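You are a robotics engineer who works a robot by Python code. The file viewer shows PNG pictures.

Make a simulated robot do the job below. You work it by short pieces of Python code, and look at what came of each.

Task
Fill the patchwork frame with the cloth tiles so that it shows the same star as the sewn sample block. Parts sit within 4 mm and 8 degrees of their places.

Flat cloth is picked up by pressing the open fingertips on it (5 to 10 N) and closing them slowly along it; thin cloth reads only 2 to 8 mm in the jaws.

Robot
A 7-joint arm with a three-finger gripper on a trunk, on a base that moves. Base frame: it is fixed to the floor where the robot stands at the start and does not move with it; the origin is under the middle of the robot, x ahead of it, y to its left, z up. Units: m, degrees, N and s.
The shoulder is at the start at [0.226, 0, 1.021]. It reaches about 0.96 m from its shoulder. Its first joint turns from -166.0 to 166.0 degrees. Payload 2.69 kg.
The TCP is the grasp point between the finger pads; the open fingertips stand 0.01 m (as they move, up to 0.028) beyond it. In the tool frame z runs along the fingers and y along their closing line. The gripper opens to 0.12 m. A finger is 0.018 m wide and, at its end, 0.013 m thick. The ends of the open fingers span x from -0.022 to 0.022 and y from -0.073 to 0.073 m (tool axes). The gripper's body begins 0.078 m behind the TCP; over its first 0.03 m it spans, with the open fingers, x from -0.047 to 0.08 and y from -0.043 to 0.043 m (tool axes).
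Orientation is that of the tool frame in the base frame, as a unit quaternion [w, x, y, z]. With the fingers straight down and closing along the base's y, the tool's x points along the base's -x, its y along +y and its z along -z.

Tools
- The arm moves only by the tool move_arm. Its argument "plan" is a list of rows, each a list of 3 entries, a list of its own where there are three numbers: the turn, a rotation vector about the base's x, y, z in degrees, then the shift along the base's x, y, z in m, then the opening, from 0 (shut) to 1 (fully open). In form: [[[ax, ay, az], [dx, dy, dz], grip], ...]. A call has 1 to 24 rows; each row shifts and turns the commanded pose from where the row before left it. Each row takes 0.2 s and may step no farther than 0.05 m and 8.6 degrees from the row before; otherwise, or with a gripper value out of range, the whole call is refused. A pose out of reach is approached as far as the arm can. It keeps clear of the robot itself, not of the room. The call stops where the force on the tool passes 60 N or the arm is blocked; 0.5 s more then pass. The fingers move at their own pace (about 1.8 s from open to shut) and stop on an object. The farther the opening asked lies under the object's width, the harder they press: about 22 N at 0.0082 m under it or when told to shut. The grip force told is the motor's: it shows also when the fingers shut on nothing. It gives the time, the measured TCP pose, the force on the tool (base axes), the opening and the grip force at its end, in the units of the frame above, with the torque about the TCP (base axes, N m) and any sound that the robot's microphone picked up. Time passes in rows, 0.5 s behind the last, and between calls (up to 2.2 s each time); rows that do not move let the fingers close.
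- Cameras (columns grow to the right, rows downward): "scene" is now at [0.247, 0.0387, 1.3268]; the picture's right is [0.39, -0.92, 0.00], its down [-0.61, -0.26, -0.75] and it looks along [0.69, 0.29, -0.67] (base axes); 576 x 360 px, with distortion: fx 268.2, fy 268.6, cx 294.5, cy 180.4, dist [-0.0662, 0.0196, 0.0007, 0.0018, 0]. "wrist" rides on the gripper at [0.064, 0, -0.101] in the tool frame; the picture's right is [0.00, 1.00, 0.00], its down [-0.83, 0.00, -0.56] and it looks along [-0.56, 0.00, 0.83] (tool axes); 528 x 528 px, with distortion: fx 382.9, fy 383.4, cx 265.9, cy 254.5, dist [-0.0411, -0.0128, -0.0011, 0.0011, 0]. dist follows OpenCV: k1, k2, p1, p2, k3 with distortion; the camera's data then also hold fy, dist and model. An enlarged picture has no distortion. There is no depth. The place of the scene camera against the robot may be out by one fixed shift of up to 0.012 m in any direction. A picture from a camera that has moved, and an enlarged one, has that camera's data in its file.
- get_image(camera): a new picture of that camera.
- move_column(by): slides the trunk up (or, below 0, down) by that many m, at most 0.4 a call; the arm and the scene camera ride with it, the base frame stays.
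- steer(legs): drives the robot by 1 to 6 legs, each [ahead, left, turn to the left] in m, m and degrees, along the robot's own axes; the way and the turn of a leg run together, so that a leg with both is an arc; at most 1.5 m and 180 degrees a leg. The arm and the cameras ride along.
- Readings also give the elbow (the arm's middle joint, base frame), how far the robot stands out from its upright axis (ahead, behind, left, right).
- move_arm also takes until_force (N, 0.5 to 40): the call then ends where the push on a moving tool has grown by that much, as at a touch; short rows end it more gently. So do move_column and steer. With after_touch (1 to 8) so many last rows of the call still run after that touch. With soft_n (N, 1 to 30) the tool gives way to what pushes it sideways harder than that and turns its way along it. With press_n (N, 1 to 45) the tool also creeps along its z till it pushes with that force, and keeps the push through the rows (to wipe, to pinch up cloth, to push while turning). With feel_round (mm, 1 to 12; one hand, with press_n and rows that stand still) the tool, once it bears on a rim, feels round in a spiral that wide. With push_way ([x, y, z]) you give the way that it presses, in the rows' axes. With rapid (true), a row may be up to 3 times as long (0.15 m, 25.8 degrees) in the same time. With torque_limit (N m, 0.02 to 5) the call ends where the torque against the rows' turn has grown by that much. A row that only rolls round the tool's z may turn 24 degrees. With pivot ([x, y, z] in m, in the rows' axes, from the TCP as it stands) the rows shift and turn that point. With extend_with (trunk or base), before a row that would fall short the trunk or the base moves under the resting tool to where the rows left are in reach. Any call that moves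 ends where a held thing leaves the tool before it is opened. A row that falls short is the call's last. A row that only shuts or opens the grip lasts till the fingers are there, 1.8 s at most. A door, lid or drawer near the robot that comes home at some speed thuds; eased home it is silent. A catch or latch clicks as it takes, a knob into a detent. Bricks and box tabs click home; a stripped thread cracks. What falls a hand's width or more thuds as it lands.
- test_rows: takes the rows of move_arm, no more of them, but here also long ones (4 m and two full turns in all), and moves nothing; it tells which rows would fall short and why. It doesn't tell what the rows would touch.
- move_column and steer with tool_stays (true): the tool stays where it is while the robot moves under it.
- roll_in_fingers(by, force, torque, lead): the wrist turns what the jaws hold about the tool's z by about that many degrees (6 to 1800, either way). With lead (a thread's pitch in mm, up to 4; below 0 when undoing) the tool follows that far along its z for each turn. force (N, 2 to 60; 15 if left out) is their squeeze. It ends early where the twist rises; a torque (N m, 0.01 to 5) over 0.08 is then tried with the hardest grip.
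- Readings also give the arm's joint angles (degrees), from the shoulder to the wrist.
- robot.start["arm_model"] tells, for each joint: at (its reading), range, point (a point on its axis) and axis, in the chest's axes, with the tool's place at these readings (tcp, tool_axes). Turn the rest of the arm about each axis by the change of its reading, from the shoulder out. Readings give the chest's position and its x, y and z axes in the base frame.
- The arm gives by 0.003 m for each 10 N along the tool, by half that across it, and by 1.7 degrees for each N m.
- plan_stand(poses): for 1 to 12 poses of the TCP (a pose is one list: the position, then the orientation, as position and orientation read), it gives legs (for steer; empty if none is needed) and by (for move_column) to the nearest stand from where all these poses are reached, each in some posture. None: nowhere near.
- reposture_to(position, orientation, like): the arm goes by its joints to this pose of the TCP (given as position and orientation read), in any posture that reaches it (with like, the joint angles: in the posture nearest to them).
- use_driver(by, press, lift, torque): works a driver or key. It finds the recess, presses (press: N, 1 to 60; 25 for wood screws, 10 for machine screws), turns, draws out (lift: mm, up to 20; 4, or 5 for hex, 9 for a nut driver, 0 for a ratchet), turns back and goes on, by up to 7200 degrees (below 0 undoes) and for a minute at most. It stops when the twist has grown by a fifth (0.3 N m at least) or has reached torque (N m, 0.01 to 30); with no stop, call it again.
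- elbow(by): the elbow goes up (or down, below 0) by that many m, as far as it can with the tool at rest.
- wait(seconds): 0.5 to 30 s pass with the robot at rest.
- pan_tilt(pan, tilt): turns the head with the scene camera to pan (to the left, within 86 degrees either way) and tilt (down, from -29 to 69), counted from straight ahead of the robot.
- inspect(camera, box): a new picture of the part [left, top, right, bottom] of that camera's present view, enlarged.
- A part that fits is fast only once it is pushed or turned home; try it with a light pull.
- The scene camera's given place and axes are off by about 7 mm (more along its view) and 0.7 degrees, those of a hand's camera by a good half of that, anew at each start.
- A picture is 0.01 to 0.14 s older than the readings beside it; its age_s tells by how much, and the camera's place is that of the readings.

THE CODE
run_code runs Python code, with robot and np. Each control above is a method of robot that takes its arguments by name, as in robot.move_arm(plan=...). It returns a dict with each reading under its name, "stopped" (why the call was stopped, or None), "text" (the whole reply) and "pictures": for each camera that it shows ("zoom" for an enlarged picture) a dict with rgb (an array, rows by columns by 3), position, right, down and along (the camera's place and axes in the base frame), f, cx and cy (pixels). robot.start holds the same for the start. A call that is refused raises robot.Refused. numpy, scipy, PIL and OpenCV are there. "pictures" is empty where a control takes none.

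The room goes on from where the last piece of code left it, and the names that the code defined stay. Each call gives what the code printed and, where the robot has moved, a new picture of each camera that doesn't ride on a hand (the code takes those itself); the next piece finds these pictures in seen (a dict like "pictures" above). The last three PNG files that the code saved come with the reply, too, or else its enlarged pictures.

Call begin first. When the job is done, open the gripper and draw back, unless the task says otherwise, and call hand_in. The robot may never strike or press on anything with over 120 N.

Request:
begin()

```text
The code runs in /workdir/runs/start0.
time_s: 0.0
position: [0.514, -0.1295, 1.0484]
orientation: [0.0, 0.0, 1.0, 0.0]
force: [0.9, 0.4, 0.0]
wrist_torque: [-0.02, 0.01, 0.01]
width: 0.1198
finger_force: 0.1
joint angles: [88.0, 104.1, -52.0, 122.0, -55.6, 112.2, -134.2]
elbow: [0.2673, -0.344, 1.1307]
trunk travel left (down, up): [-0.598, 0.015]
robot x, y, heading: [0.0021, -0.0012, 0.1]
stands out: [0.565, 0.306, 0.306, 0.416]
chest position: [0.1244, 0.0005, 1.0217]
chest axes: [[1.0, 0.0, 0.0], [0.0, 1.0, 0.0], [0.0, 0.0, 1.0]]
head pan, tilt: [23.0, 41.7]
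at 0 s; pictures: scene
```

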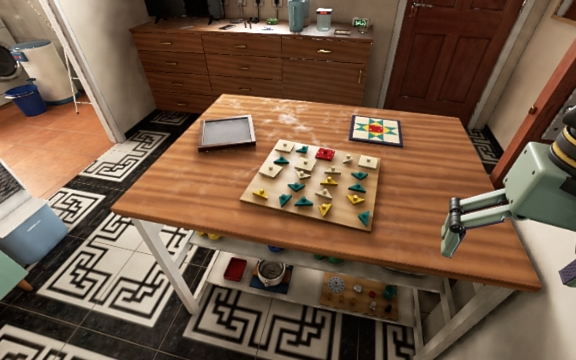

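```python
import json
from PIL import Image
print({k:v for k,v in robot.start.items() if k not in ('pictures','text')})
p=robot.start['pictures']['scene']
print({k:v for k,v in p.items() if k!='rgb'})
for n,b in (('a',[230,125,390,240]),('b',[335,100,415,155]),('c',[185,100,275,160])):
    r=robot.inspect(camera='scene',box=b)
    z=r['pictures']['zoom']
    print(z['rgb'].shape,{k:v for k,v in z.items() if k!='rgb'})
    Image.fromarray(z['rgb']).save(n+'.png')
```

```text
{'stopped': None, 'time_s': 0.0, 'position': [0.514, -0.1295, 1.0484], 'orientation': [0.0, 0.0, 1.0, 0.0], 'force': [0.9, 0.4, 0.0], 'wrist_torque': [-0.02, 0.01, 0.01], 'width': 0.1198, 'finger_force': 0.1, 'joint angles': [88.0, 104.1, -52.0, 122.0, -55.6, 112.2, -134.2], 'elbow': [0.2673, -0.344, 1.1307], 'trunk travel left (down, up)': [-0.598, 0.015], 'robot x, y, heading': [0.0021, -0.0012, 0.1], 'stands out': [0.565, 0.306, 0.306, 0.416], 'chest position': [0.1244, 0.0005, 1.0217], 'chest axes': [[1.0, 0.0, 0.0], [0.0, 1.0, 0.0], [0.0, 0.0, 1.0]], 'head pan, tilt': [23.0, 41.7], 'arm_model': {'at': [88.0, 104.11, -52.03, 121.97, -55.64, 112.15, -134.24], 'range': [[-164.0, 164.0], [-66.0, 124.0], [-147.0, 147.0], [2.0, 147.0], [-164.0, 164.0], [-115.0, 115.0], [-172.0, 172.0]], 'point': [[0.1, 0.0, 0.1], [0.1, 0.0, 0.0], [0.1037, -0.1047, 0.0263], [0.1398, -0.3427, 0.1088], [0.2298, -0.2919, 0.1707], [0.388, -0.1294, 0.263], [0.388, -0.1294, 0.193]], 'axis': [[0.0, 0.0, -1.0], [-0.9994, -0.0349, 0.0], [0.0338, -0.9693, 0.2437], [-0.6215, 0.1706, 0.7646], [0.646, 0.6637, 0.3771], [-0.7166, 0.6975, 0.0], [0.0, 0.0, -1.0]], 'slides': [False, False, False, False, False, False, False], 'tcp': [0.388, -0.1294, 0.0276], 'tool_axes': [[-1.0, -0.0001, 0.0], [-0.0001, 1.0, 0.0], [0.0, 0.0, -1.0]]}}
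{'position': array([0.247 , 0.0387, 1.3268]), 'right': array([ 0.3914, -0.9202,  0.    ]), 'down': array([-0.6125, -0.2605, -0.7463]), 'along': array([ 0.6868,  0.2921, -0.6656]), 'f': 268.2, 'cx': 294.5, 'cy': 180.4, 'fy': 268.6, 'dist': array([-0.0662,  0.0196,  0.0007,  0.0018,  0.    ]), 'model': 'radial', 'age_s': 0.048}
(358, 576, 3) {'position': array([0.247 , 0.0387, 1.3268]), 'right': array([ 0.3914, -0.9202,  0.    ]), 'down': array([-0.6125, -0.2605, -0.7463]), 'along': array([ 0.6868,  0.2921, -0.6656]), 'f': 829.1, 'cx': 239.4, 'cy': 172.7, 'age_s': 0.048}
(358, 576, 3) {'position': array([0.247 , 0.0387, 1.3268]), 'right': array([ 0.3914, -0.9202,  0.    ]), 'down': array([-0.6125, -0.2605, -0.7463]), 'along': array([ 0.6868,  0.2921, -0.6656]), 'f': 1706.0, 'cx': -230.5, 'cy': 520.0, 'age_s': 0.048}
(358, 576, 3) {'position': array([0.247 , 0.0387, 1.3268]), 'right': array([ 0.3914, -0.9202,  0.    ]), 'down': array([-0.6125, -0.2605, -0.7463]), 'along': array([ 0.6868,  0.2921, -0.6656]), 'f': 1564.9, 'cx': 670.6, 'cy': 477.4, 'age_s': 0.048}
at 0 s; pictures: a.png, b.png, c.png
```

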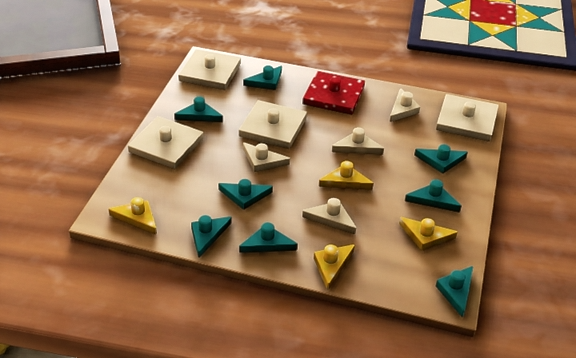

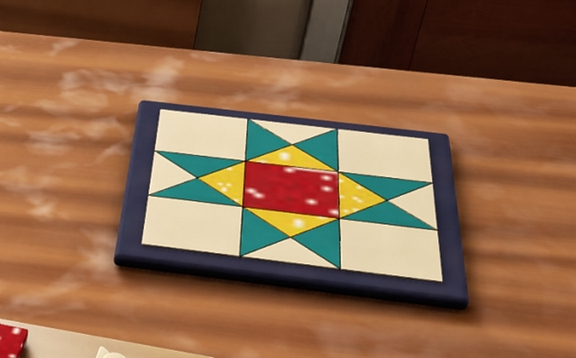

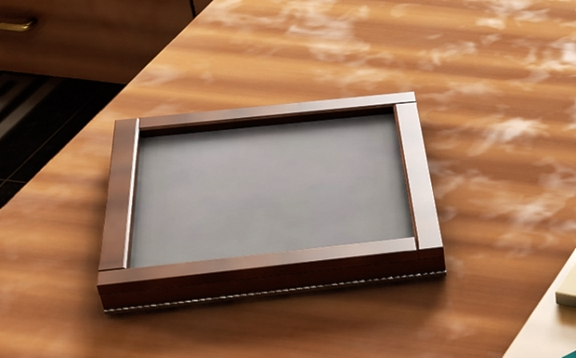

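```python
import cv2
from scipy.spatial.transform import Rotation as Rot
np.set_printoptions(precision=4,suppress=True,linewidth=150)
def Kd(p):
    K=np.array([[p['f'],0,p['cx']],[0,p.get('fy',p['f']),p['cy']],[0,0,1.]])
    d=np.array(p.get('dist',np.zeros(5)),float)
    return K,d
def Rcam(p): return np.stack([p['right'],p['down'],p['along']],1)
def rays(p,uv):
    K,d=Kd(p); uv=np.array(uv,float).reshape(-1,1,2)
    n=cv2.undistortPointsIter(uv,K,d,None,None,(cv2.TERM_CRITERIA_COUNT|cv2.TERM_CRITERIA_EPS,30,1e-9)).reshape(-1,2)
    return np.c_[n,np.ones(len(n))]@Rcam(p).T
def onz(p,uv,z):
    r=rays(p,uv); o=np.array(p['position'])
    return o+r*((z-o[2])/r[:,2])[:,None]
def proj(p,X):
    K,d=Kd(p); X=np.array(X,float).reshape(-1,3)
    c=(X-p['position'])@Rcam(p)
    return cv2.projectPoints(c,np.zeros(3),np.zeros(3),K,d)[0].reshape(-1,2)
p=robot.start['pictures']['scene']
for z in (0.7,0.75,0.8):
    print(z)
    print('table',onz(p,[(112,209),(541,288),(459,118),(222,94)],z))
    print('board',onz(p,[(240,199),(371,230),(381,158),(279,139)],z))
    print('frame',onz(p,[(198,149),(256,143),(251,115),(201,120)],z))
    print('sample',onz(p,[(349,138),(403,146),(400,120),(352,115)],z))
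r=robot.get_image(camera='wrist')
w=r['pictures']['wrist']
print({k:v for k,v in w.items() if k!='rgb'})
Image.fromarray(w['rgb']).save('w.png')
Image.fromarray(p['rgb']).resize((1152,720),Image.LANCZOS).save('s.png')
```

```text
0.7
table [[ 0.536   0.8024  0.7   ]
 [ 0.7637 -0.4103  0.7   ]
 [ 1.6329 -0.2483  0.7   ]
 [ 1.4034  0.9727  0.7   ]]
board [[0.7401 0.4421 0.7   ]
 [0.7811 0.023  0.7   ]
 [1.1464 0.0549 0.7   ]
 [1.1112 0.478  0.7   ]]
frame [[0.9166 0.7529 0.7   ]
 [1.0465 0.5536 0.7   ]
 [1.2509 0.6963 0.7   ]
 [1.1173 0.8946 0.7   ]]
sample [[ 1.2361  0.2057  0.7   ]
 [ 1.2671 -0.0163  0.7   ]
 [ 1.4888  0.0203  0.7   ]
 [ 1.4435  0.2433  0.7   ]]
0.75
table [[ 0.5129  0.7415  0.75  ]
 [ 0.7225 -0.3745  0.75  ]
 [ 1.5223 -0.2254  0.75  ]
 [ 1.3111  0.8982  0.75  ]]
board [[0.7007 0.4099 0.75  ]
 [0.7385 0.0242 0.75  ]
 [1.0747 0.0536 0.75  ]
 [1.0423 0.443  0.75  ]]
frame [[0.8632 0.6959 0.75  ]
 [0.9827 0.5125 0.75  ]
 [1.1708 0.6438 0.75  ]
 [1.0479 0.8264 0.75  ]]
sample [[ 1.1572  0.1924  0.75  ]
 [ 1.1858 -0.0119  0.75  ]
 [ 1.3897  0.0217  0.75  ]
 [ 1.348   0.227   0.75  ]]
0.8
table [[ 0.4899  0.6806  0.8   ]
 [ 0.6813 -0.3387  0.8   ]
 [ 1.4118 -0.2025  0.8   ]
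 [ 1.2189  0.8237  0.8   ]]
board [[0.6614 0.3778 0.8   ]
 [0.6959 0.0255 0.8   ]
 [1.0029 0.0523 0.8   ]
 [0.9733 0.4079 0.8   ]]
frame [[0.8098 0.639  0.8   ]
 [0.919  0.4715 0.8   ]
 [1.0907 0.5914 0.8   ]
 [0.9785 0.7581 0.8   ]]
sample [[ 1.0783  0.179   0.8   ]
 [ 1.1044 -0.0076  0.8   ]
 [ 1.2907  0.0232  0.8   ]
 [ 1.2526  0.2107  0.8   ]]
{'position': array([ 0.4503, -0.13  ,  1.1499]), 'right': array([-0.0032,  1.    , -0.0003]), 'down': array([0.8313, 0.0028, 0.5558]), 'along': array([ 0.5558,  0.0015, -0.8313]), 'f': 382.9, 'cx': 265.9, 'cy': 254.5, 'fy': 383.4, 'dist': array([-0.0411, -0.0128, -0.0011,  0.0011,  0.    ]), 'model': 'radial', 'age_s': 0.032}
at 0 s; pictures: w.png, s.png
```

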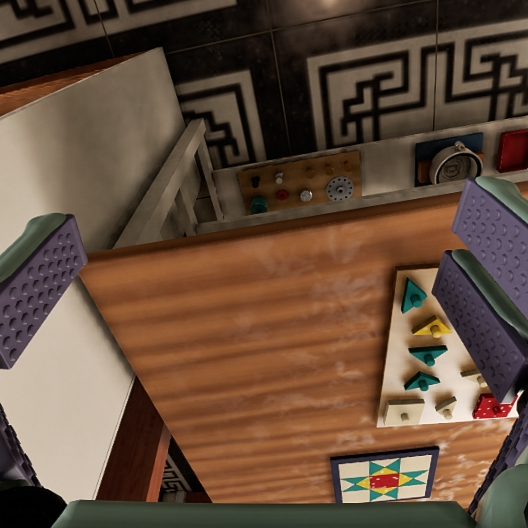

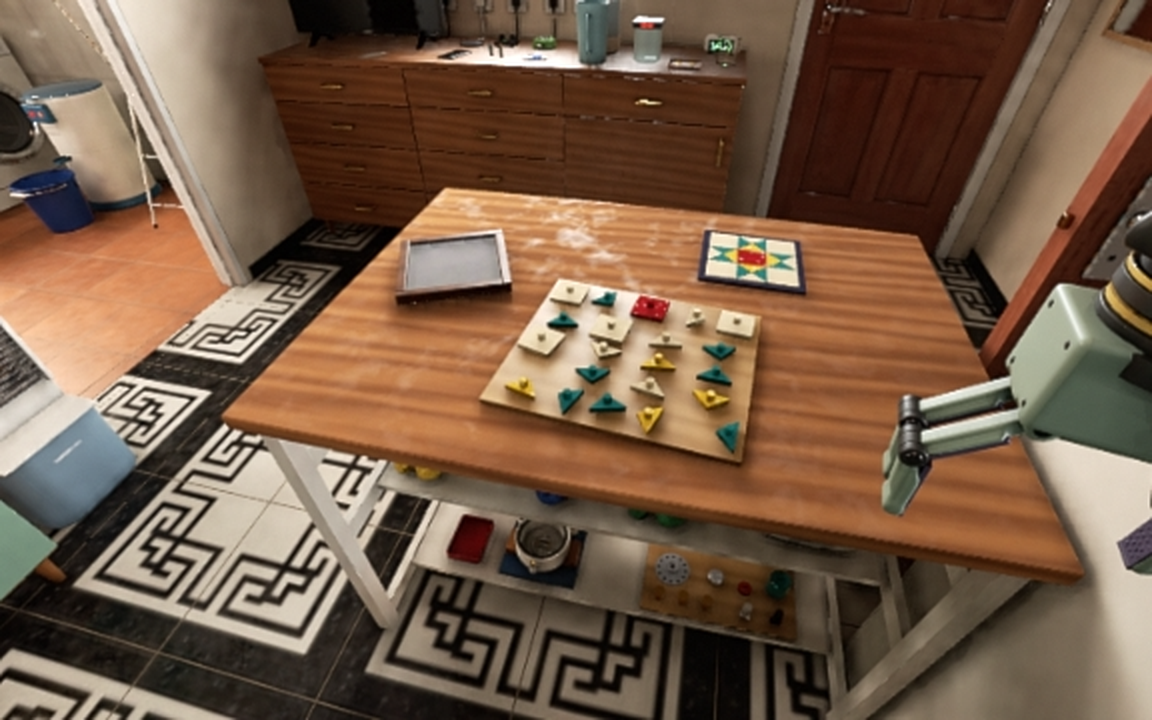

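```python
def tri(obs):
    A=np.zeros((3,3));b=np.zeros(3);L=[]
    for p,uv in obs:
        d=rays(p,[uv])[0];d/=np.linalg.norm(d);M=np.eye(3)-np.outer(d,d);A+=M;b+=M@p['position'];L.append((M,np.array(p['position'])))
    X=np.linalg.solve(A,b)
    return X,[round(float(np.linalg.norm(M@(X-o))),4) for M,o in L]
print(tri([(p,(371,230)),(w,(396,268))]))
print(tri([(p,(381,158)),(w,(377,427))]))
print(tri([(p,(541,288)),(w,(80,265))]))
print(tri([(p,(403,145)),(w,(331,457))]))
print(tri([(p,(349,138)),(w,(439,447))]))
print(robot.start['text'])
```

```text
(array([0.7145, 0.0253, 0.7804]), [0.0015, 0.0015])
(array([1.0177, 0.0517, 0.7945]), [0.004, 0.004])
(array([ 0.7507, -0.3912,  0.7215]), [0.0059, 0.0059])
(array([ 1.1428, -0.0087,  0.7809]), [0.0003, 0.0003])
(array([1.1125, 0.1843, 0.7802]), [0.0016, 0.0016])
time_s: 0.0
position: [0.514, -0.1295, 1.0484]
orientation: [0.0, 0.0, 1.0, 0.0]
force: [0.9, 0.4, 0.0]
wrist_torque: [-0.02, 0.01, 0.01]
width: 0.1198
finger_force: 0.1
joint angles: [88.0, 104.1, -52.0, 122.0, -55.6, 112.2, -134.2]
elbow: [0.2673, -0.344, 1.1307]
trunk travel left (down, up): [-0.598, 0.015]
robot x, y, heading: [0.0021, -0.0012, 0.1]
stands out: [0.565, 0.306, 0.306, 0.416]
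chest position: [0.1244, 0.0005, 1.0217]
chest axes: [[1.0, 0.0, 0.0], [0.0, 1.0, 0.0], [0.0, 0.0, 1.0]]
head pan, tilt: [23.0, 41.7]
at 0 s; pictures: none, as the robot has not moved
```

```python
q=[0,0,1,0]
poses=[[x,y,z]+q for x,y in ((0.72,0.06),(1.02,0.09),(0.70,0.38),(1.0,0.41),(0.88,0.66),(0.97,0.53),(1.10,0.62),(1.01,0.76)) for z in (0.80,)]
try:
    r=robot.plan_stand(poses=poses); print(r['text'])
except Exception as e: print(e)
r=robot.pan_tilt(pan=70,tilt=60); print(r['text'])
s=r['pictures']['scene'] if r['pictures'] else robot.get_image(camera='scene')['pictures']['scene']
Image.fromarray(s['rgb']).resize((1152,720),Image.LANCZOS).save('s.png')
```

```text
legs: [[0.375, 0.375, 0.0], [0.0, 0.0, 30.0]]
by: -0.2
time_s: 1.6
position: [0.514, -0.1295, 1.0484]
orientation: [0.0, 0.0, 1.0, 0.0]
force: [0.4, -0.5, -0.6]
wrist_torque: [-0.01, 0.0, -0.03]
width: 0.1198
finger_force: 0.1
joint angles: [88.0, 104.1, -52.0, 122.0, -55.6, 112.2, -134.2]
elbow: [0.2673, -0.344, 1.1307]
trunk travel left (down, up): [-0.598, 0.015]
robot x, y, heading: [0.0021, -0.0012, 0.1]
stands out: [0.565, 0.306, 0.306, 0.416]
chest position: [0.1244, 0.0005, 1.0217]
chest axes: [[1.0, 0.0, 0.0], [0.0, 1.0, 0.0], [0.0, 0.0, 1.0]]
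head pan, tilt: [69.9, 59.9]
at 2 s; pictures: scene, s.png
```

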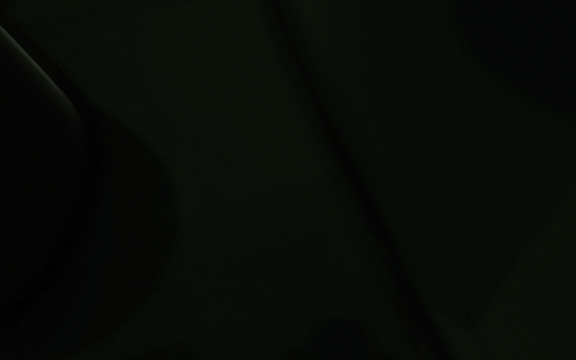

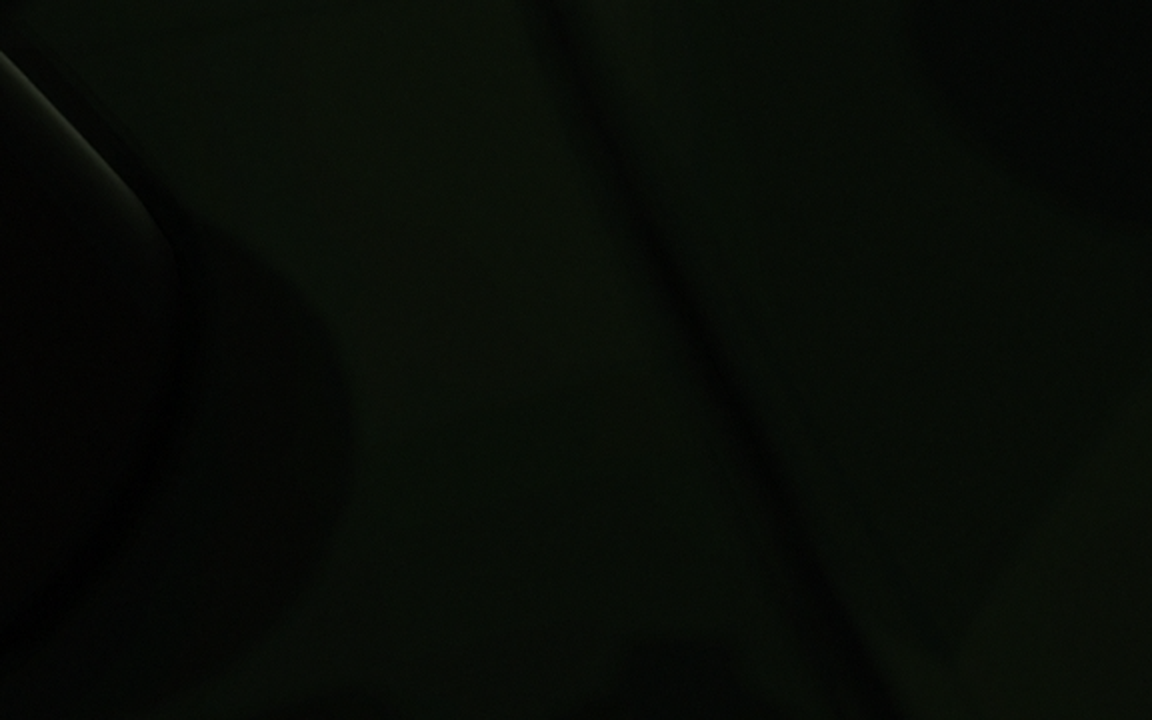

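```python
def scene(name=None,k=2):
    s=robot.get_image(camera='scene')['pictures']['scene']
    if name: Image.fromarray(s['rgb']).resize((576*k,360*k),Image.LANCZOS).save(name)
    return s
r=robot.pan_tilt(pan=45,tilt=50); s1=scene('s1.png')
r=robot.pan_tilt(pan=10,tilt=66); s2=scene('s2.png')
print(s1['position'],s2['position'])
```

```text
[0.2196 0.0637 1.3132] [0.2227 0.0119 1.291 ]
at 4 s; pictures: scene, s1.png, s2.png
```

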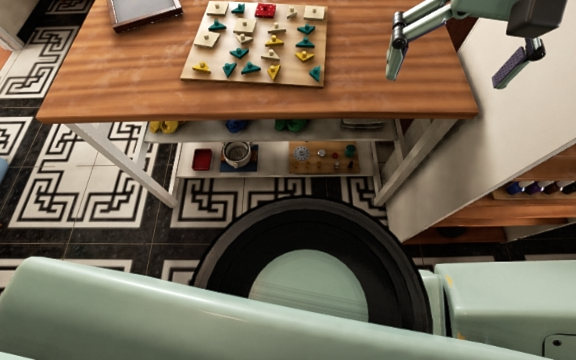

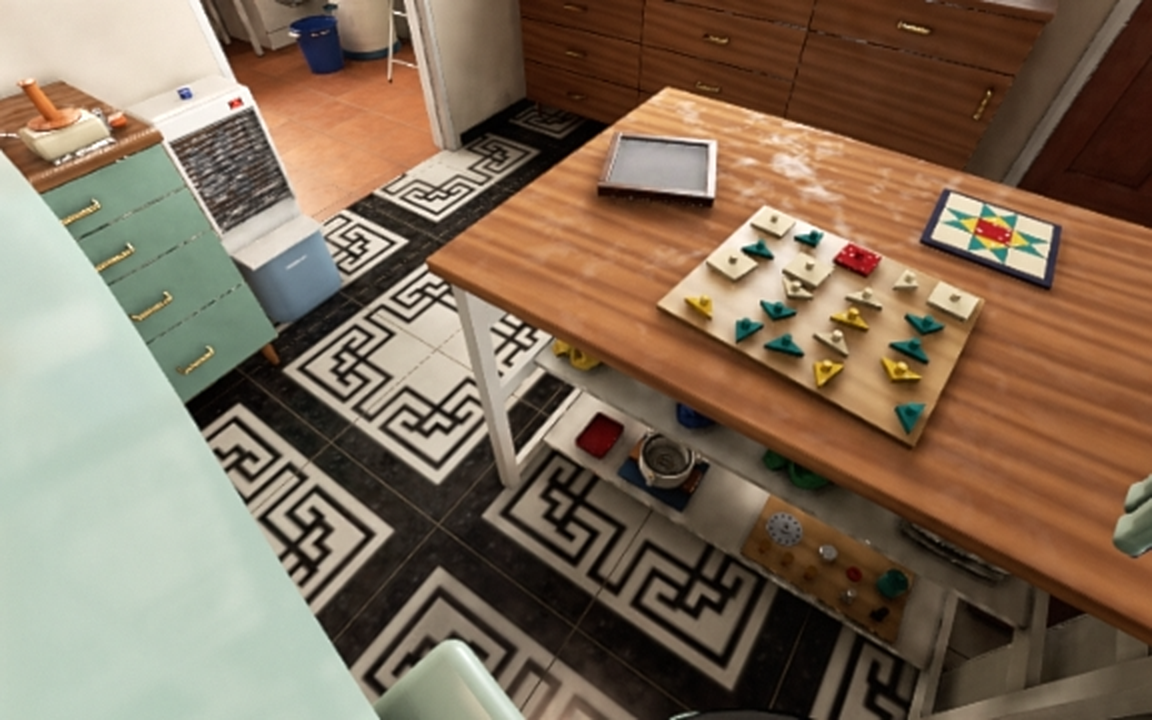

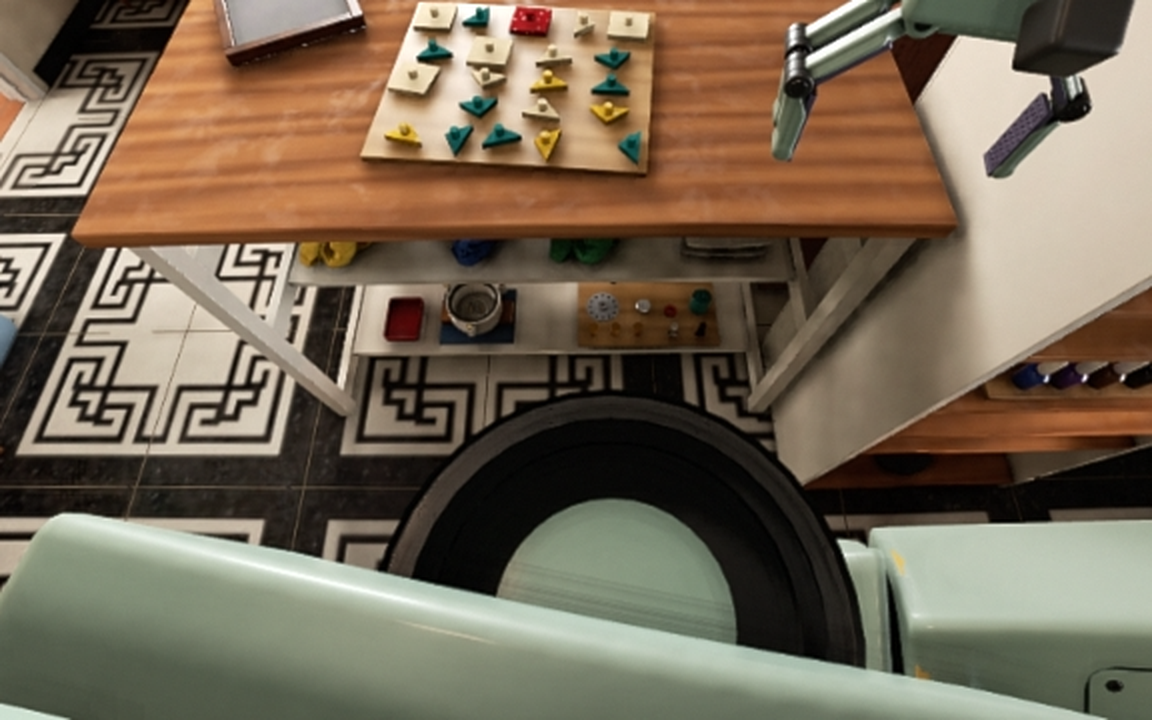

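```python
print(onz(s2,np.array([(72,234),(958,228)])/2,0.77))
print(onz(s2,np.array([(345,415),(760,412)])/2,0.0))
print(onz(s1,np.array([(428,262),(1152,625)])/2,0.77))
print(onz(s1,np.array([(512,487),(272,362),(190,410)])/2,0.0))
print(onz(s1,np.array([(598,185),(714,198),(718,142),(614,133)])/2,0.79))
print(onz(s1,np.array([(657,303),(913,445),(985,298),(765,205)])/2,0.78))
```

```text
[[ 0.5099  0.7285  0.77  ]
 [ 0.7085 -0.3641  0.77  ]]
[[ 0.5312  0.7019  0.    ]
 [ 0.7262 -0.3397  0.    ]]
[[ 0.506   0.7113  0.77  ]
 [ 0.6922 -0.2349  0.77  ]]
[[ 0.5414  0.6785  0.    ]
 [ 0.262   1.575   0.    ]
 [-0.0076  1.5733  0.    ]]
[[0.8294 0.652  0.79  ]
 [0.9431 0.4824 0.79  ]
 [1.1102 0.5947 0.79  ]
 [0.9897 0.764  0.79  ]]
[[0.6813 0.3885 0.78  ]
 [0.7135 0.0227 0.78  ]
 [1.0397 0.0512 0.78  ]
 [1.0038 0.4151 0.78  ]]
at 4 s; pictures: none, as the robot has not moved
```

```python
r=robot.steer(legs=[[0.0,0.32,0.0],[0,0,10.3],[0.22,0,0]]); print(r['text'])
r=robot.pan_tilt(pan=5,tilt=42); s1=scene('s1.png')
```

```text
time_s: 9.6
position: [0.7487, 0.3174, 1.0478]
orientation: [-0.001, -0.086, 0.996, 0.001]
force: [0.4, 1.2, 0.0]
wrist_torque: [-0.01, 0.02, 0.01]
width: 0.1198
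finger_force: 0.1
joint angles: [88.0, 104.1, -52.0, 122.0, -55.6, 112.2, -134.2]
elbow: [0.5414, 0.0652, 1.1288]
trunk travel left (down, up): [-0.598, 0.015]
robot x, y, heading: [0.218, 0.3569, 9.9]
stands out: [0.565, 0.306, 0.306, 0.416]
chest position: [0.3447, 0.3786, 1.0215]
chest axes: [[0.9851, 0.172, -0.0002], [-0.172, 0.9851, 0.0], [0.0002, 0.0, 1.0]]
head pan, tilt: [10.1, 66.0]
at 11 s; pictures: scene, s1.png
```

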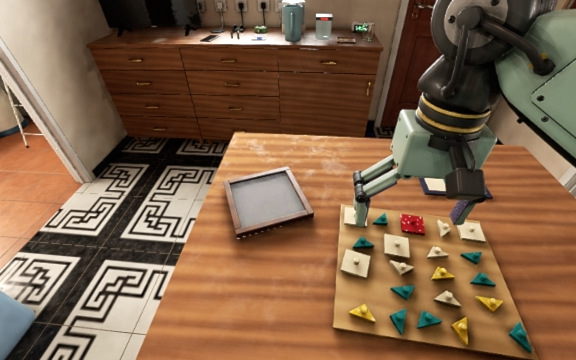

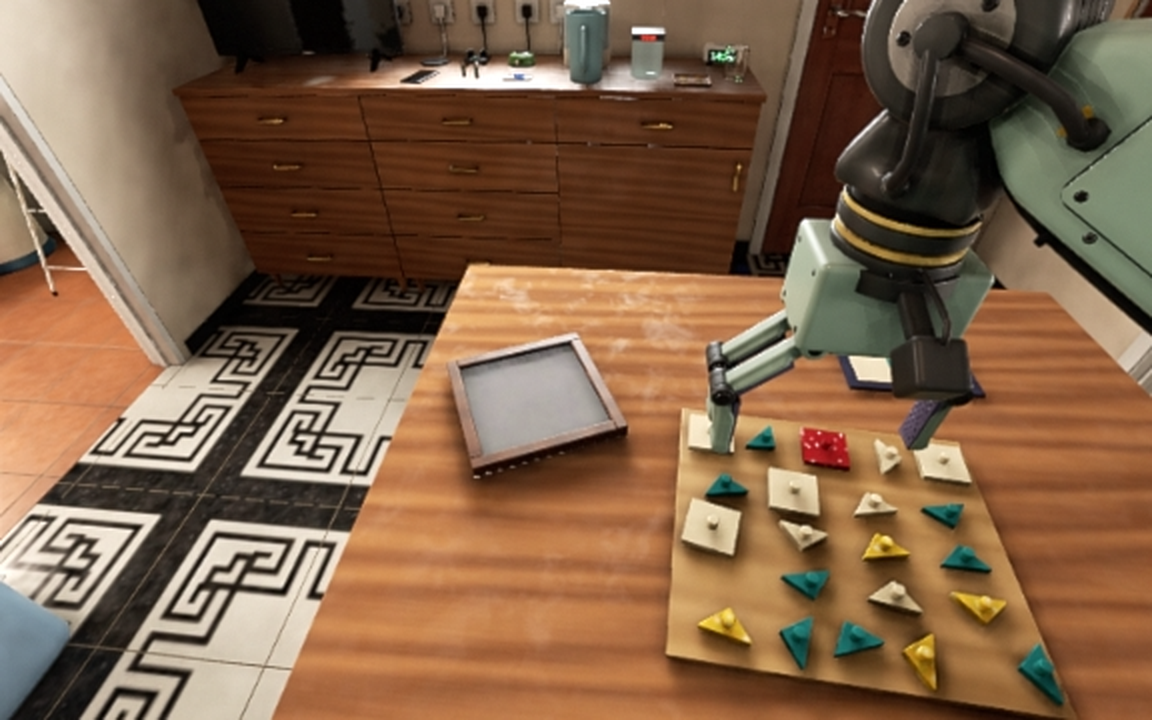

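```python
R0=np.diag([-1.,1,-1])
def Ry(yaw,tilt=0):
    # tilt>0 : hand camera looks more straight down
    return Rot.from_euler('z',yaw,degrees=True).as_matrix()@Rot.from_euler('y',tilt,degrees=True).as_matrix()@R0
def q2R(q): return Rot.from_quat([q[1],q[2],q[3],q[0]]).as_matrix()
def R2q(R):
    q=Rot.from_matrix(R).as_quat(); return [q[3],q[0],q[1],q[2]]
ST={'grip':1.0}
def upd(r):
    ST['p']=np.array(r['position']);ST['R']=q2R(r['orientation']);ST['r']=r;return r
def wpic(name=None):
    r=robot.get_image(camera='wrist'); w=r['pictures']['wrist']
    if 'position' in r: upd(r)
    w['tp']=ST['p'].copy(); w['tR']=ST['R'].copy(); w['width']=ST['r']['width']
    if name: Image.fromarray(w['rgb']).save(name)
    return w
def rows_to(p0,Ra,p1,Rb,grip,step=0.045,astep=8.0,nmin=1):
    dp=np.array(p1)-p0; rv=Rot.from_matrix(Rb@Ra.T).as_rotvec(degrees=True)
    n=max(nmin,int(np.ceil(np.linalg.norm(dp)/step)),int(np.ceil(np.linalg.norm(rv)/astep)))
    return [[(rv/n).tolist(),(dp/n).tolist(),float(grip)] for i in range(n)]
def run(rows,**k):
    for i in range(0,len(rows),24):
        r=upd(robot.move_arm(plan=rows[i:i+24],**k))
        if r['stopped']: print('STOPPED',r['stopped']); break
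    return r
def goto(p,R=None,grip=None,step=0.045,**k):
    if R is None: R=ST['R']
    if grip is not None: ST['grip']=grip
    return run(rows_to(ST['p'],ST['R'],p,R,ST['grip'],step),**k)
def brief():
    r=ST['r']; print('t',r['time_s'],'p',r['position'],'F',r['force'],'w',r['width'],'ff',r['finger_force'],'j',r['joint angles'],'elb',r['elbow'])
r=robot.get_image(camera='wrist'); print(r.keys())
upd(robot.wait(seconds=0.5))
print(Ry(0,30))
r=goto([0.80,0.22,1.02],Ry(5,15)); print(r['text']); print(r['pictures'].keys())
W=[wpic('w.png')]
print({k:v for k,v in W[0].items() if k!='rgb'})
```

```text
dict_keys(['stopped', 'text', 'taken', 'pictures'])
[[-0.866  0.    -0.5  ]
 [ 0.     1.     0.   ]
 [ 0.5    0.    -0.866]]
time_s: 12.5
position: [0.8004, 0.221, 1.0186]
orientation: [-0.133, -0.044, 0.99, -0.002]
force: [0.5, 0.3, 0.0]
wrist_torque: [-0.01, -0.04, 0.0]
width: 0.1198
finger_force: 0.0
joint angles: [88.1, 109.9, -71.5, 102.7, -58.4, 115.8, -152.0]
elbow: [0.5449, 0.0762, 1.1542]
joints allow a turn about the tool's z of: [10.0, -20.0]
trunk travel left (down, up): [-0.598, 0.015]
robot x, y, heading: [0.2198, 0.3556, 9.9]
stands out: [0.664, 0.306, 0.306, 0.405]
chest position: [0.3452, 0.3787, 1.0214]
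chest axes: [[0.9851, 0.172, -0.0001], [-0.172, 0.9851, 0.0001], [0.0001, 0.0, 1.0]]
head pan, tilt: [5.0, 42.1]
dict_keys([])
{'position': array([0.7653, 0.2165, 1.1346]), 'right': array([-0.0914,  0.9957,  0.0079]), 'down': array([0.944, 0.084, 0.319]), 'along': array([ 0.3169,  0.0366, -0.9477]), 'f': 382.9, 'cx': 265.9, 'cy': 254.5, 'fy': 383.4, 'dist': array([-0.0411, -0.0128, -0.0011,  0.0011,  0.    ]), 'model': 'radial', 'age_s': 0.034, 'tp': array([0.8004, 0.221 , 1.0186]), 'tR': array([[-0.9607, -0.0877, -0.2632],
       [-0.0866,  0.9961, -0.0157],
       [ 0.2636,  0.0077, -0.9646]]), 'width': 0.1198}
at 12 s; pictures: scene, w.png
```

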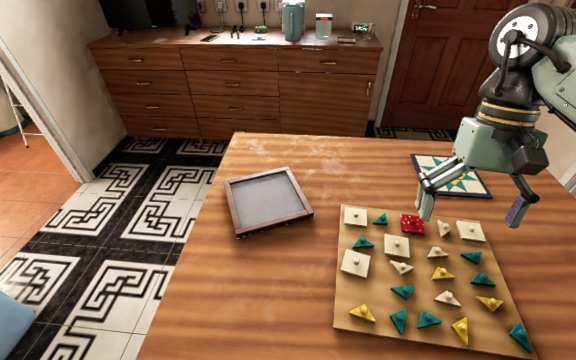

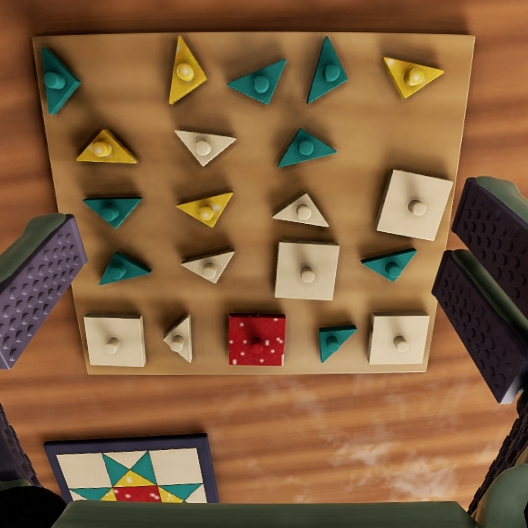

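```python
import time
AM=robot.start['arm_model']
def fk(j,r=None):
    r=r or ST['r']
    T=np.eye(4); pts=[]
    for a,at,pt,ax in zip(j,AM['at'],AM['point'],AM['axis']):
        ax=np.array(ax)/np.linalg.norm(ax); Rm=Rot.from_rotvec(ax*np.radians(a-at)).as_matrix()
        pts.append(T[:3,:3]@pt+T[:3,3])
        M=np.eye(4);M[:3,:3]=Rm;M[:3,3]=np.array(pt)-Rm@pt;T=T@M
    C=np.array(r['chest axes']).T;c=np.array(r['chest position'])
    return c+C@(T[:3,:3]@AM['tcp']+T[:3,3]), C@T[:3,:3]@np.array(AM['tool_axes']).T, c+np.array(pts)@C.T
print(fk(ST['r']['joint angles']))
def zoom(box,name=None,cam='wrist'):
    z=robot.inspect(camera=cam,box=[int(round(b)) for b in box])['pictures']['zoom']
    z['tp']=ST['p'].copy(); z['tR']=ST['R'].copy()
    if name: Image.fromarray(z['rgb']).save(name)
    return z
z1=zoom([160,160,350,350],'a.png'); print(z1['rgb'].shape,z1['f'])
z2=zoom([260,170,350,260],'b.png')
z3=zoom([350,440,440,530-2],'c.png',) if False else zoom([390,280,470,360],'c.png',cam='scene')
```

```text
(array([0.8004, 0.2203, 1.019 ]), array([[-0.9618, -0.0852, -0.2602],
       [-0.0841,  0.9963, -0.0154],
       [ 0.2606,  0.0072, -0.9654]]), array([[0.4437, 0.3959, 1.1214],
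       [0.4437, 0.3959, 1.0214],
       [0.4645, 0.2965, 1.0581],
       [0.545 , 0.0751, 1.1544],
       [0.6555, 0.1028, 1.1934],
       [0.8617, 0.2239, 1.2463],
       [0.8434, 0.2228, 1.1787]]))
(528, 528, 3) 1057.4
at 12 s; pictures: a.png, b.png, c.png
```

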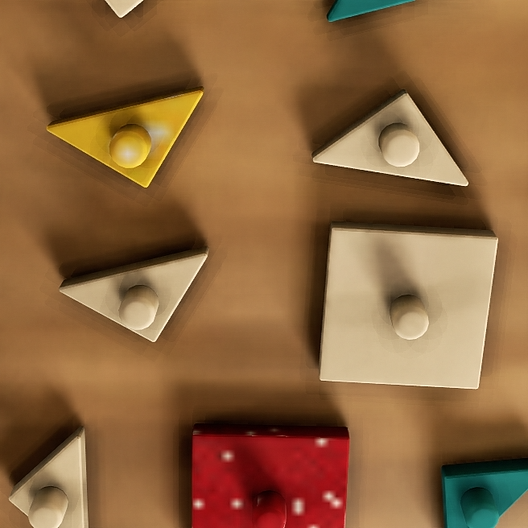

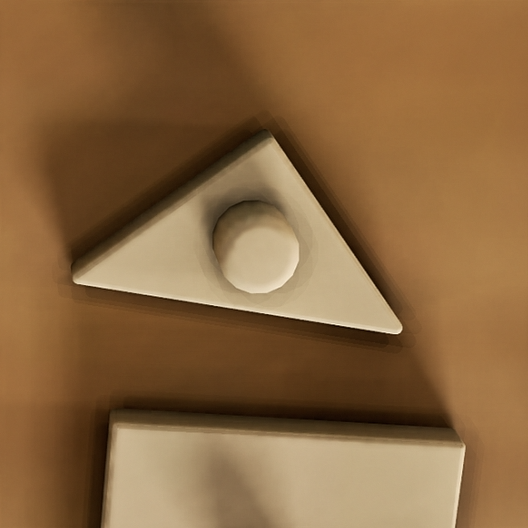

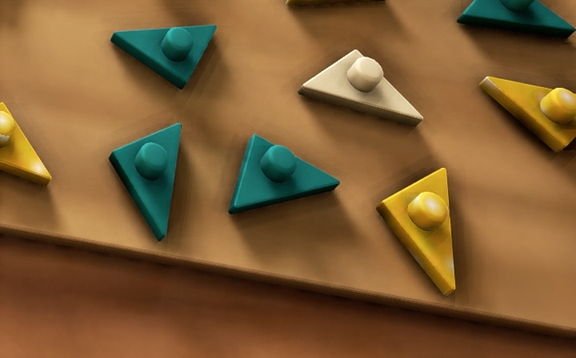

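```python
r=goto([0.90,0.57,0.98],Ry(35,10)); print(r['text'])
w=wpic('w.png'); W.append(w)
```

```text
time_s: 14.8
position: [0.9017, 0.5679, 0.9827]
orientation: [-0.08, -0.299, 0.95, -0.031]
force: [-0.2, 1.2, 0.6]
wrist_torque: [-0.03, -0.04, 0.0]
width: 0.1198
finger_force: 0.0
joint angles: [35.9, 112.0, -83.0, 89.2, -63.3, 105.5, -148.1]
elbow: [0.7593, 0.2803, 1.1581]
joints allow a turn about the tool's z of: [320.0, -20.0]
trunk travel left (down, up): [-0.598, 0.015]
robot x, y, heading: [0.2197, 0.3556, 9.9]
stands out: [0.797, 0.306, 0.306, 0.306]
chest position: [0.3451, 0.3802, 1.0209]
chest axes: [[0.9851, 0.1719, 0.0002], [-0.1719, 0.9851, 0.0004], [-0.0001, -0.0004, 1.0]]
head pan, tilt: [5.0, 42.1]
at 15 s; pictures: scene, w.png
```

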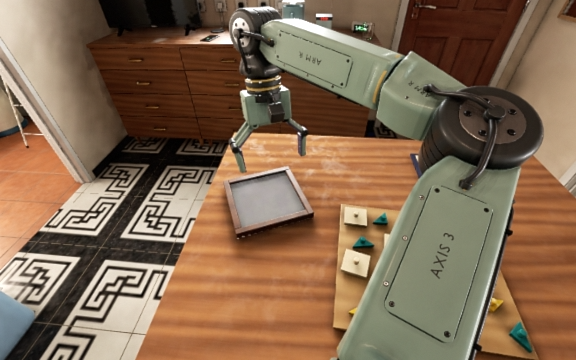

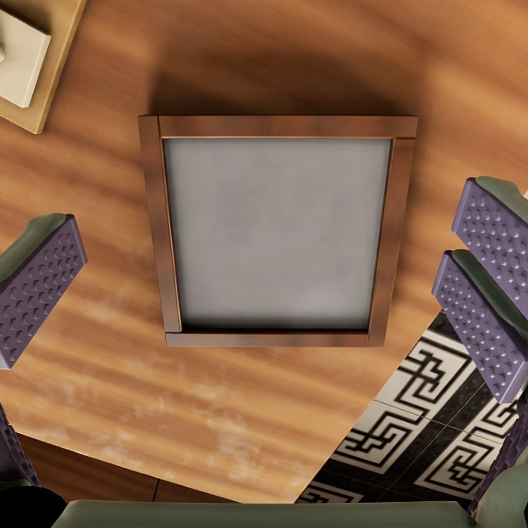

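```python
def mosaic(box,k=3,name=None,cam='wrist'):
    # stitched undistorted picture, f=k*383; box in raw px
    w=wpic() if cam=='wrist' else scene()
    l,t,r_,b=box; F=k*383.
    K,d=Kd(w)
    cs=np.array([[l,t],[r_,t],[r_,b],[l,b]],float)
    n=cv2.undistortPoints(cs.reshape(-1,1,2),K,d).reshape(-1,2)
    x0,y0=n.min(0);x1,y1=n.max(0)
    Wd,H=int((x1-x0)*F),int((y1-y0)*F); cx,cy=-x0*F,-y0*F
    out=np.zeros((H,Wd,3),np.float32);wt=np.zeros((H,Wd),np.float32)
    S=528/k
    nx=max(1,int(np.ceil((r_-l-10)/(S-10))));ny=max(1,int(np.ceil((b-t-10)/(S-10))))
    xs=np.linspace(l,r_-S,nx) if nx>1 else [(l+r_-S)/2]; ys=np.linspace(t,b-S,ny) if ny>1 else [(t+b-S)/2]
    for x in xs:
        for y in ys:
            x=min(max(x,0),528-S);y=min(max(y,0),528-S)
            z=zoom([x,y,x+S,y+S])
            s=F/z['f']; M=np.array([[s,0,cx-s*z['cx']],[0,s,cy-s*z['cy']]])
            h_,w_=z['rgb'].shape[:2]
            m=np.minimum.outer(np.minimum(np.arange(h_),np.arange(h_)[::-1]),np.minimum(np.arange(w_),np.arange(w_)[::-1])).astype(np.float32).clip(0,15)
            a=cv2.warpAffine(z['rgb'].astype(np.float32),M,(Wd,H),flags=cv2.INTER_LINEAR,borderMode=cv2.BORDER_REPLICATE);m=cv2.warpAffine(m,M,(Wd,H))
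            out+=a*m[...,None];wt+=m
    o=dict(rgb=(out/np.maximum(wt,1e-6)[...,None]).clip(0,255).astype(np.uint8),f=F,cx=cx,cy=cy,position=w['position'],right=w['right'],down=w['down'],along=w['along'],tp=w['tp'],tR=w['tR'],width=w['width'],raw=w,j=ST['r']['joint angles'])
    if name: Image.fromarray(o['rgb']).save(name)
    return o
t0=time.time()
FR=[mosaic([110,85,440,380],3,'a.png')]
print(time.time()-t0, FR[0]['rgb'].shape)
print(robot.wait(seconds=0.5)['text'])
```

```text
7.96055793762207 (898, 1007, 3)
time_s: 15.3
position: [0.9018, 0.5674, 0.9827]
orientation: [-0.079, -0.299, 0.951, -0.03]
force: [-0.1, 0.4, -0.4]
mean force: [-0.07, 0.04, 0.28]
wrist_torque: [0.04, 0.0, 0.0]
width: 0.1198
finger_force: 0.1
joint angles: [36.2, 111.9, -82.8, 89.4, -63.4, 105.3, -148.1]
elbow: [0.7545, 0.2806, 1.1583]
trunk travel left (down, up): [-0.598, 0.015]
robot x, y, heading: [0.2198, 0.3556, 9.9]
stands out: [0.796, 0.306, 0.306, 0.306]
chest position: [0.3452, 0.3805, 1.0209]
chest axes: [[0.9851, 0.172, 0.0], [-0.172, 0.9851, 0.0], [0.0, 0.0, 1.0]]
head pan, tilt: [5.0, 42.1]
at 15 s; pictures: scene, a.png
```

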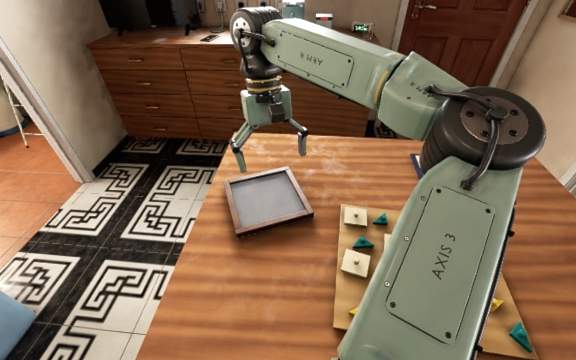

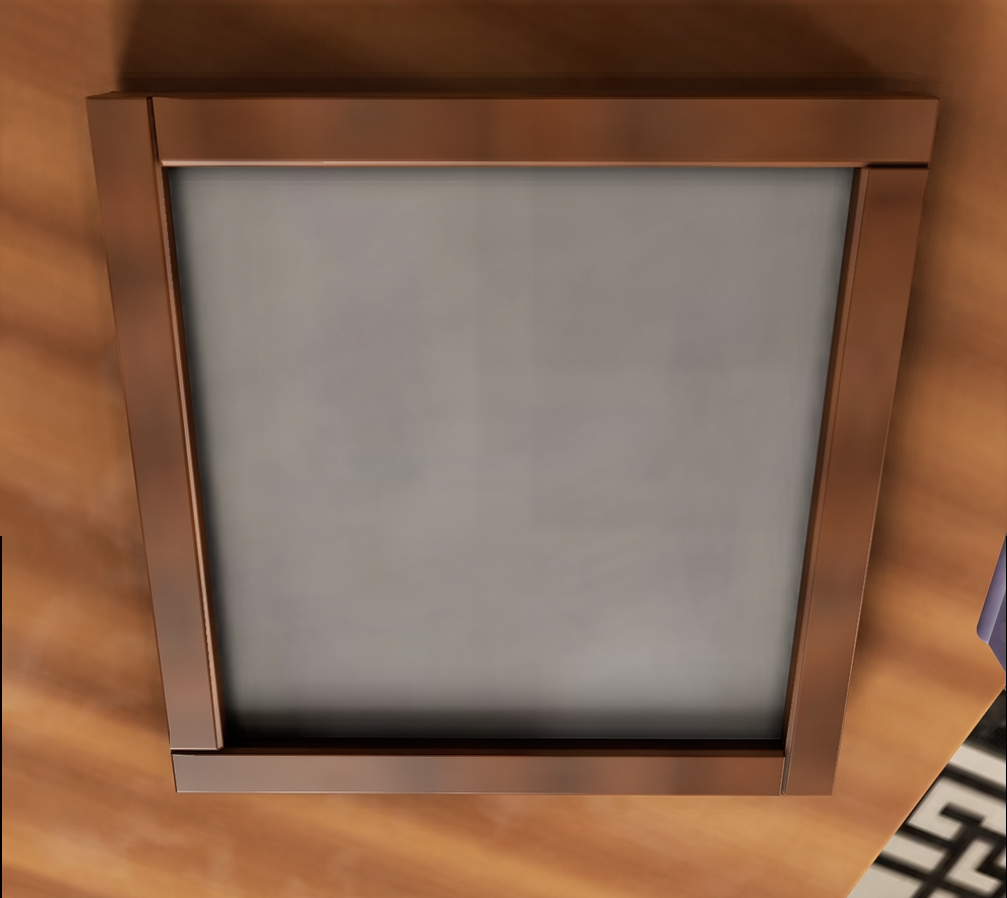

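```python
def yaw_of(R): 
    return np.degrees(np.arctan2(-R[0,1],R[1,1]))
def settle(t=0.5): return upd(robot.wait(seconds=t))
def roll(dyaw):
    n=int(np.ceil(abs(dyaw)/22)); 
    return run([[[0,0,dyaw/n],[0,0,0],ST['grip']]]*n)
def lookat(c,yaw,h,tilt=0):
    # TCP pose so that the camera's axis meets point c, TCP h above it
    R=Ry(yaw,tilt); a=R@np.array([-0.556,0,0.831]); off=R@np.array([0.064,0,-0.101])
    t=(h+off[2])/(-a[2]); return np.array(c)-a*t-off,R
settle()
FC=np.array([0.968,0.623,0.785])
FR=[mosaic([110,85,440,380],3)]
for yaw,h,tilt in ((35,0.13,0),(-25,0.13,0),(-85,0.13,0)):
    pp,RR=lookat(FC,yaw,h,tilt); goto(pp,RR); settle(); brief()
    FR.append(mosaic([60,70,470,420],3))
for i,n in zip((1,2,3),'abc'): Image.fromarray(FR[i]['rgb']).save(n+'.png')
```

```text
t 17.1 p [0.894, 0.5729, 0.9124] F [-1.4, -0.5, 0.5] w 0.1198 ff 0.0 j [42.3, 107.2, -84.5, 103.6, -71.9, 91.3, -142.9] elb [0.7518, 0.2408, 1.1315]
t 19.7 p [0.8831, 0.6614, 0.9173] F [-0.2, 0.1, 0.3] w 0.1198 ff 0.1 j [29.2, 109.9, -88.2, 96.8, -70.3, 89.5, -77.2] elb [0.7749, 0.3177, 1.1457]
t 22.2 p [0.9608, 0.7132, 0.9153] F [0.3, -0.6, 0.5] w 0.1198 ff 0.1 j [15.6, 110.8, -97.9, 73.4, -67.9, 88.7, -28.9] elb [0.7849, 0.399, 1.1431]
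at 22 s; pictures: scene, a.png, b.png, c.png
```

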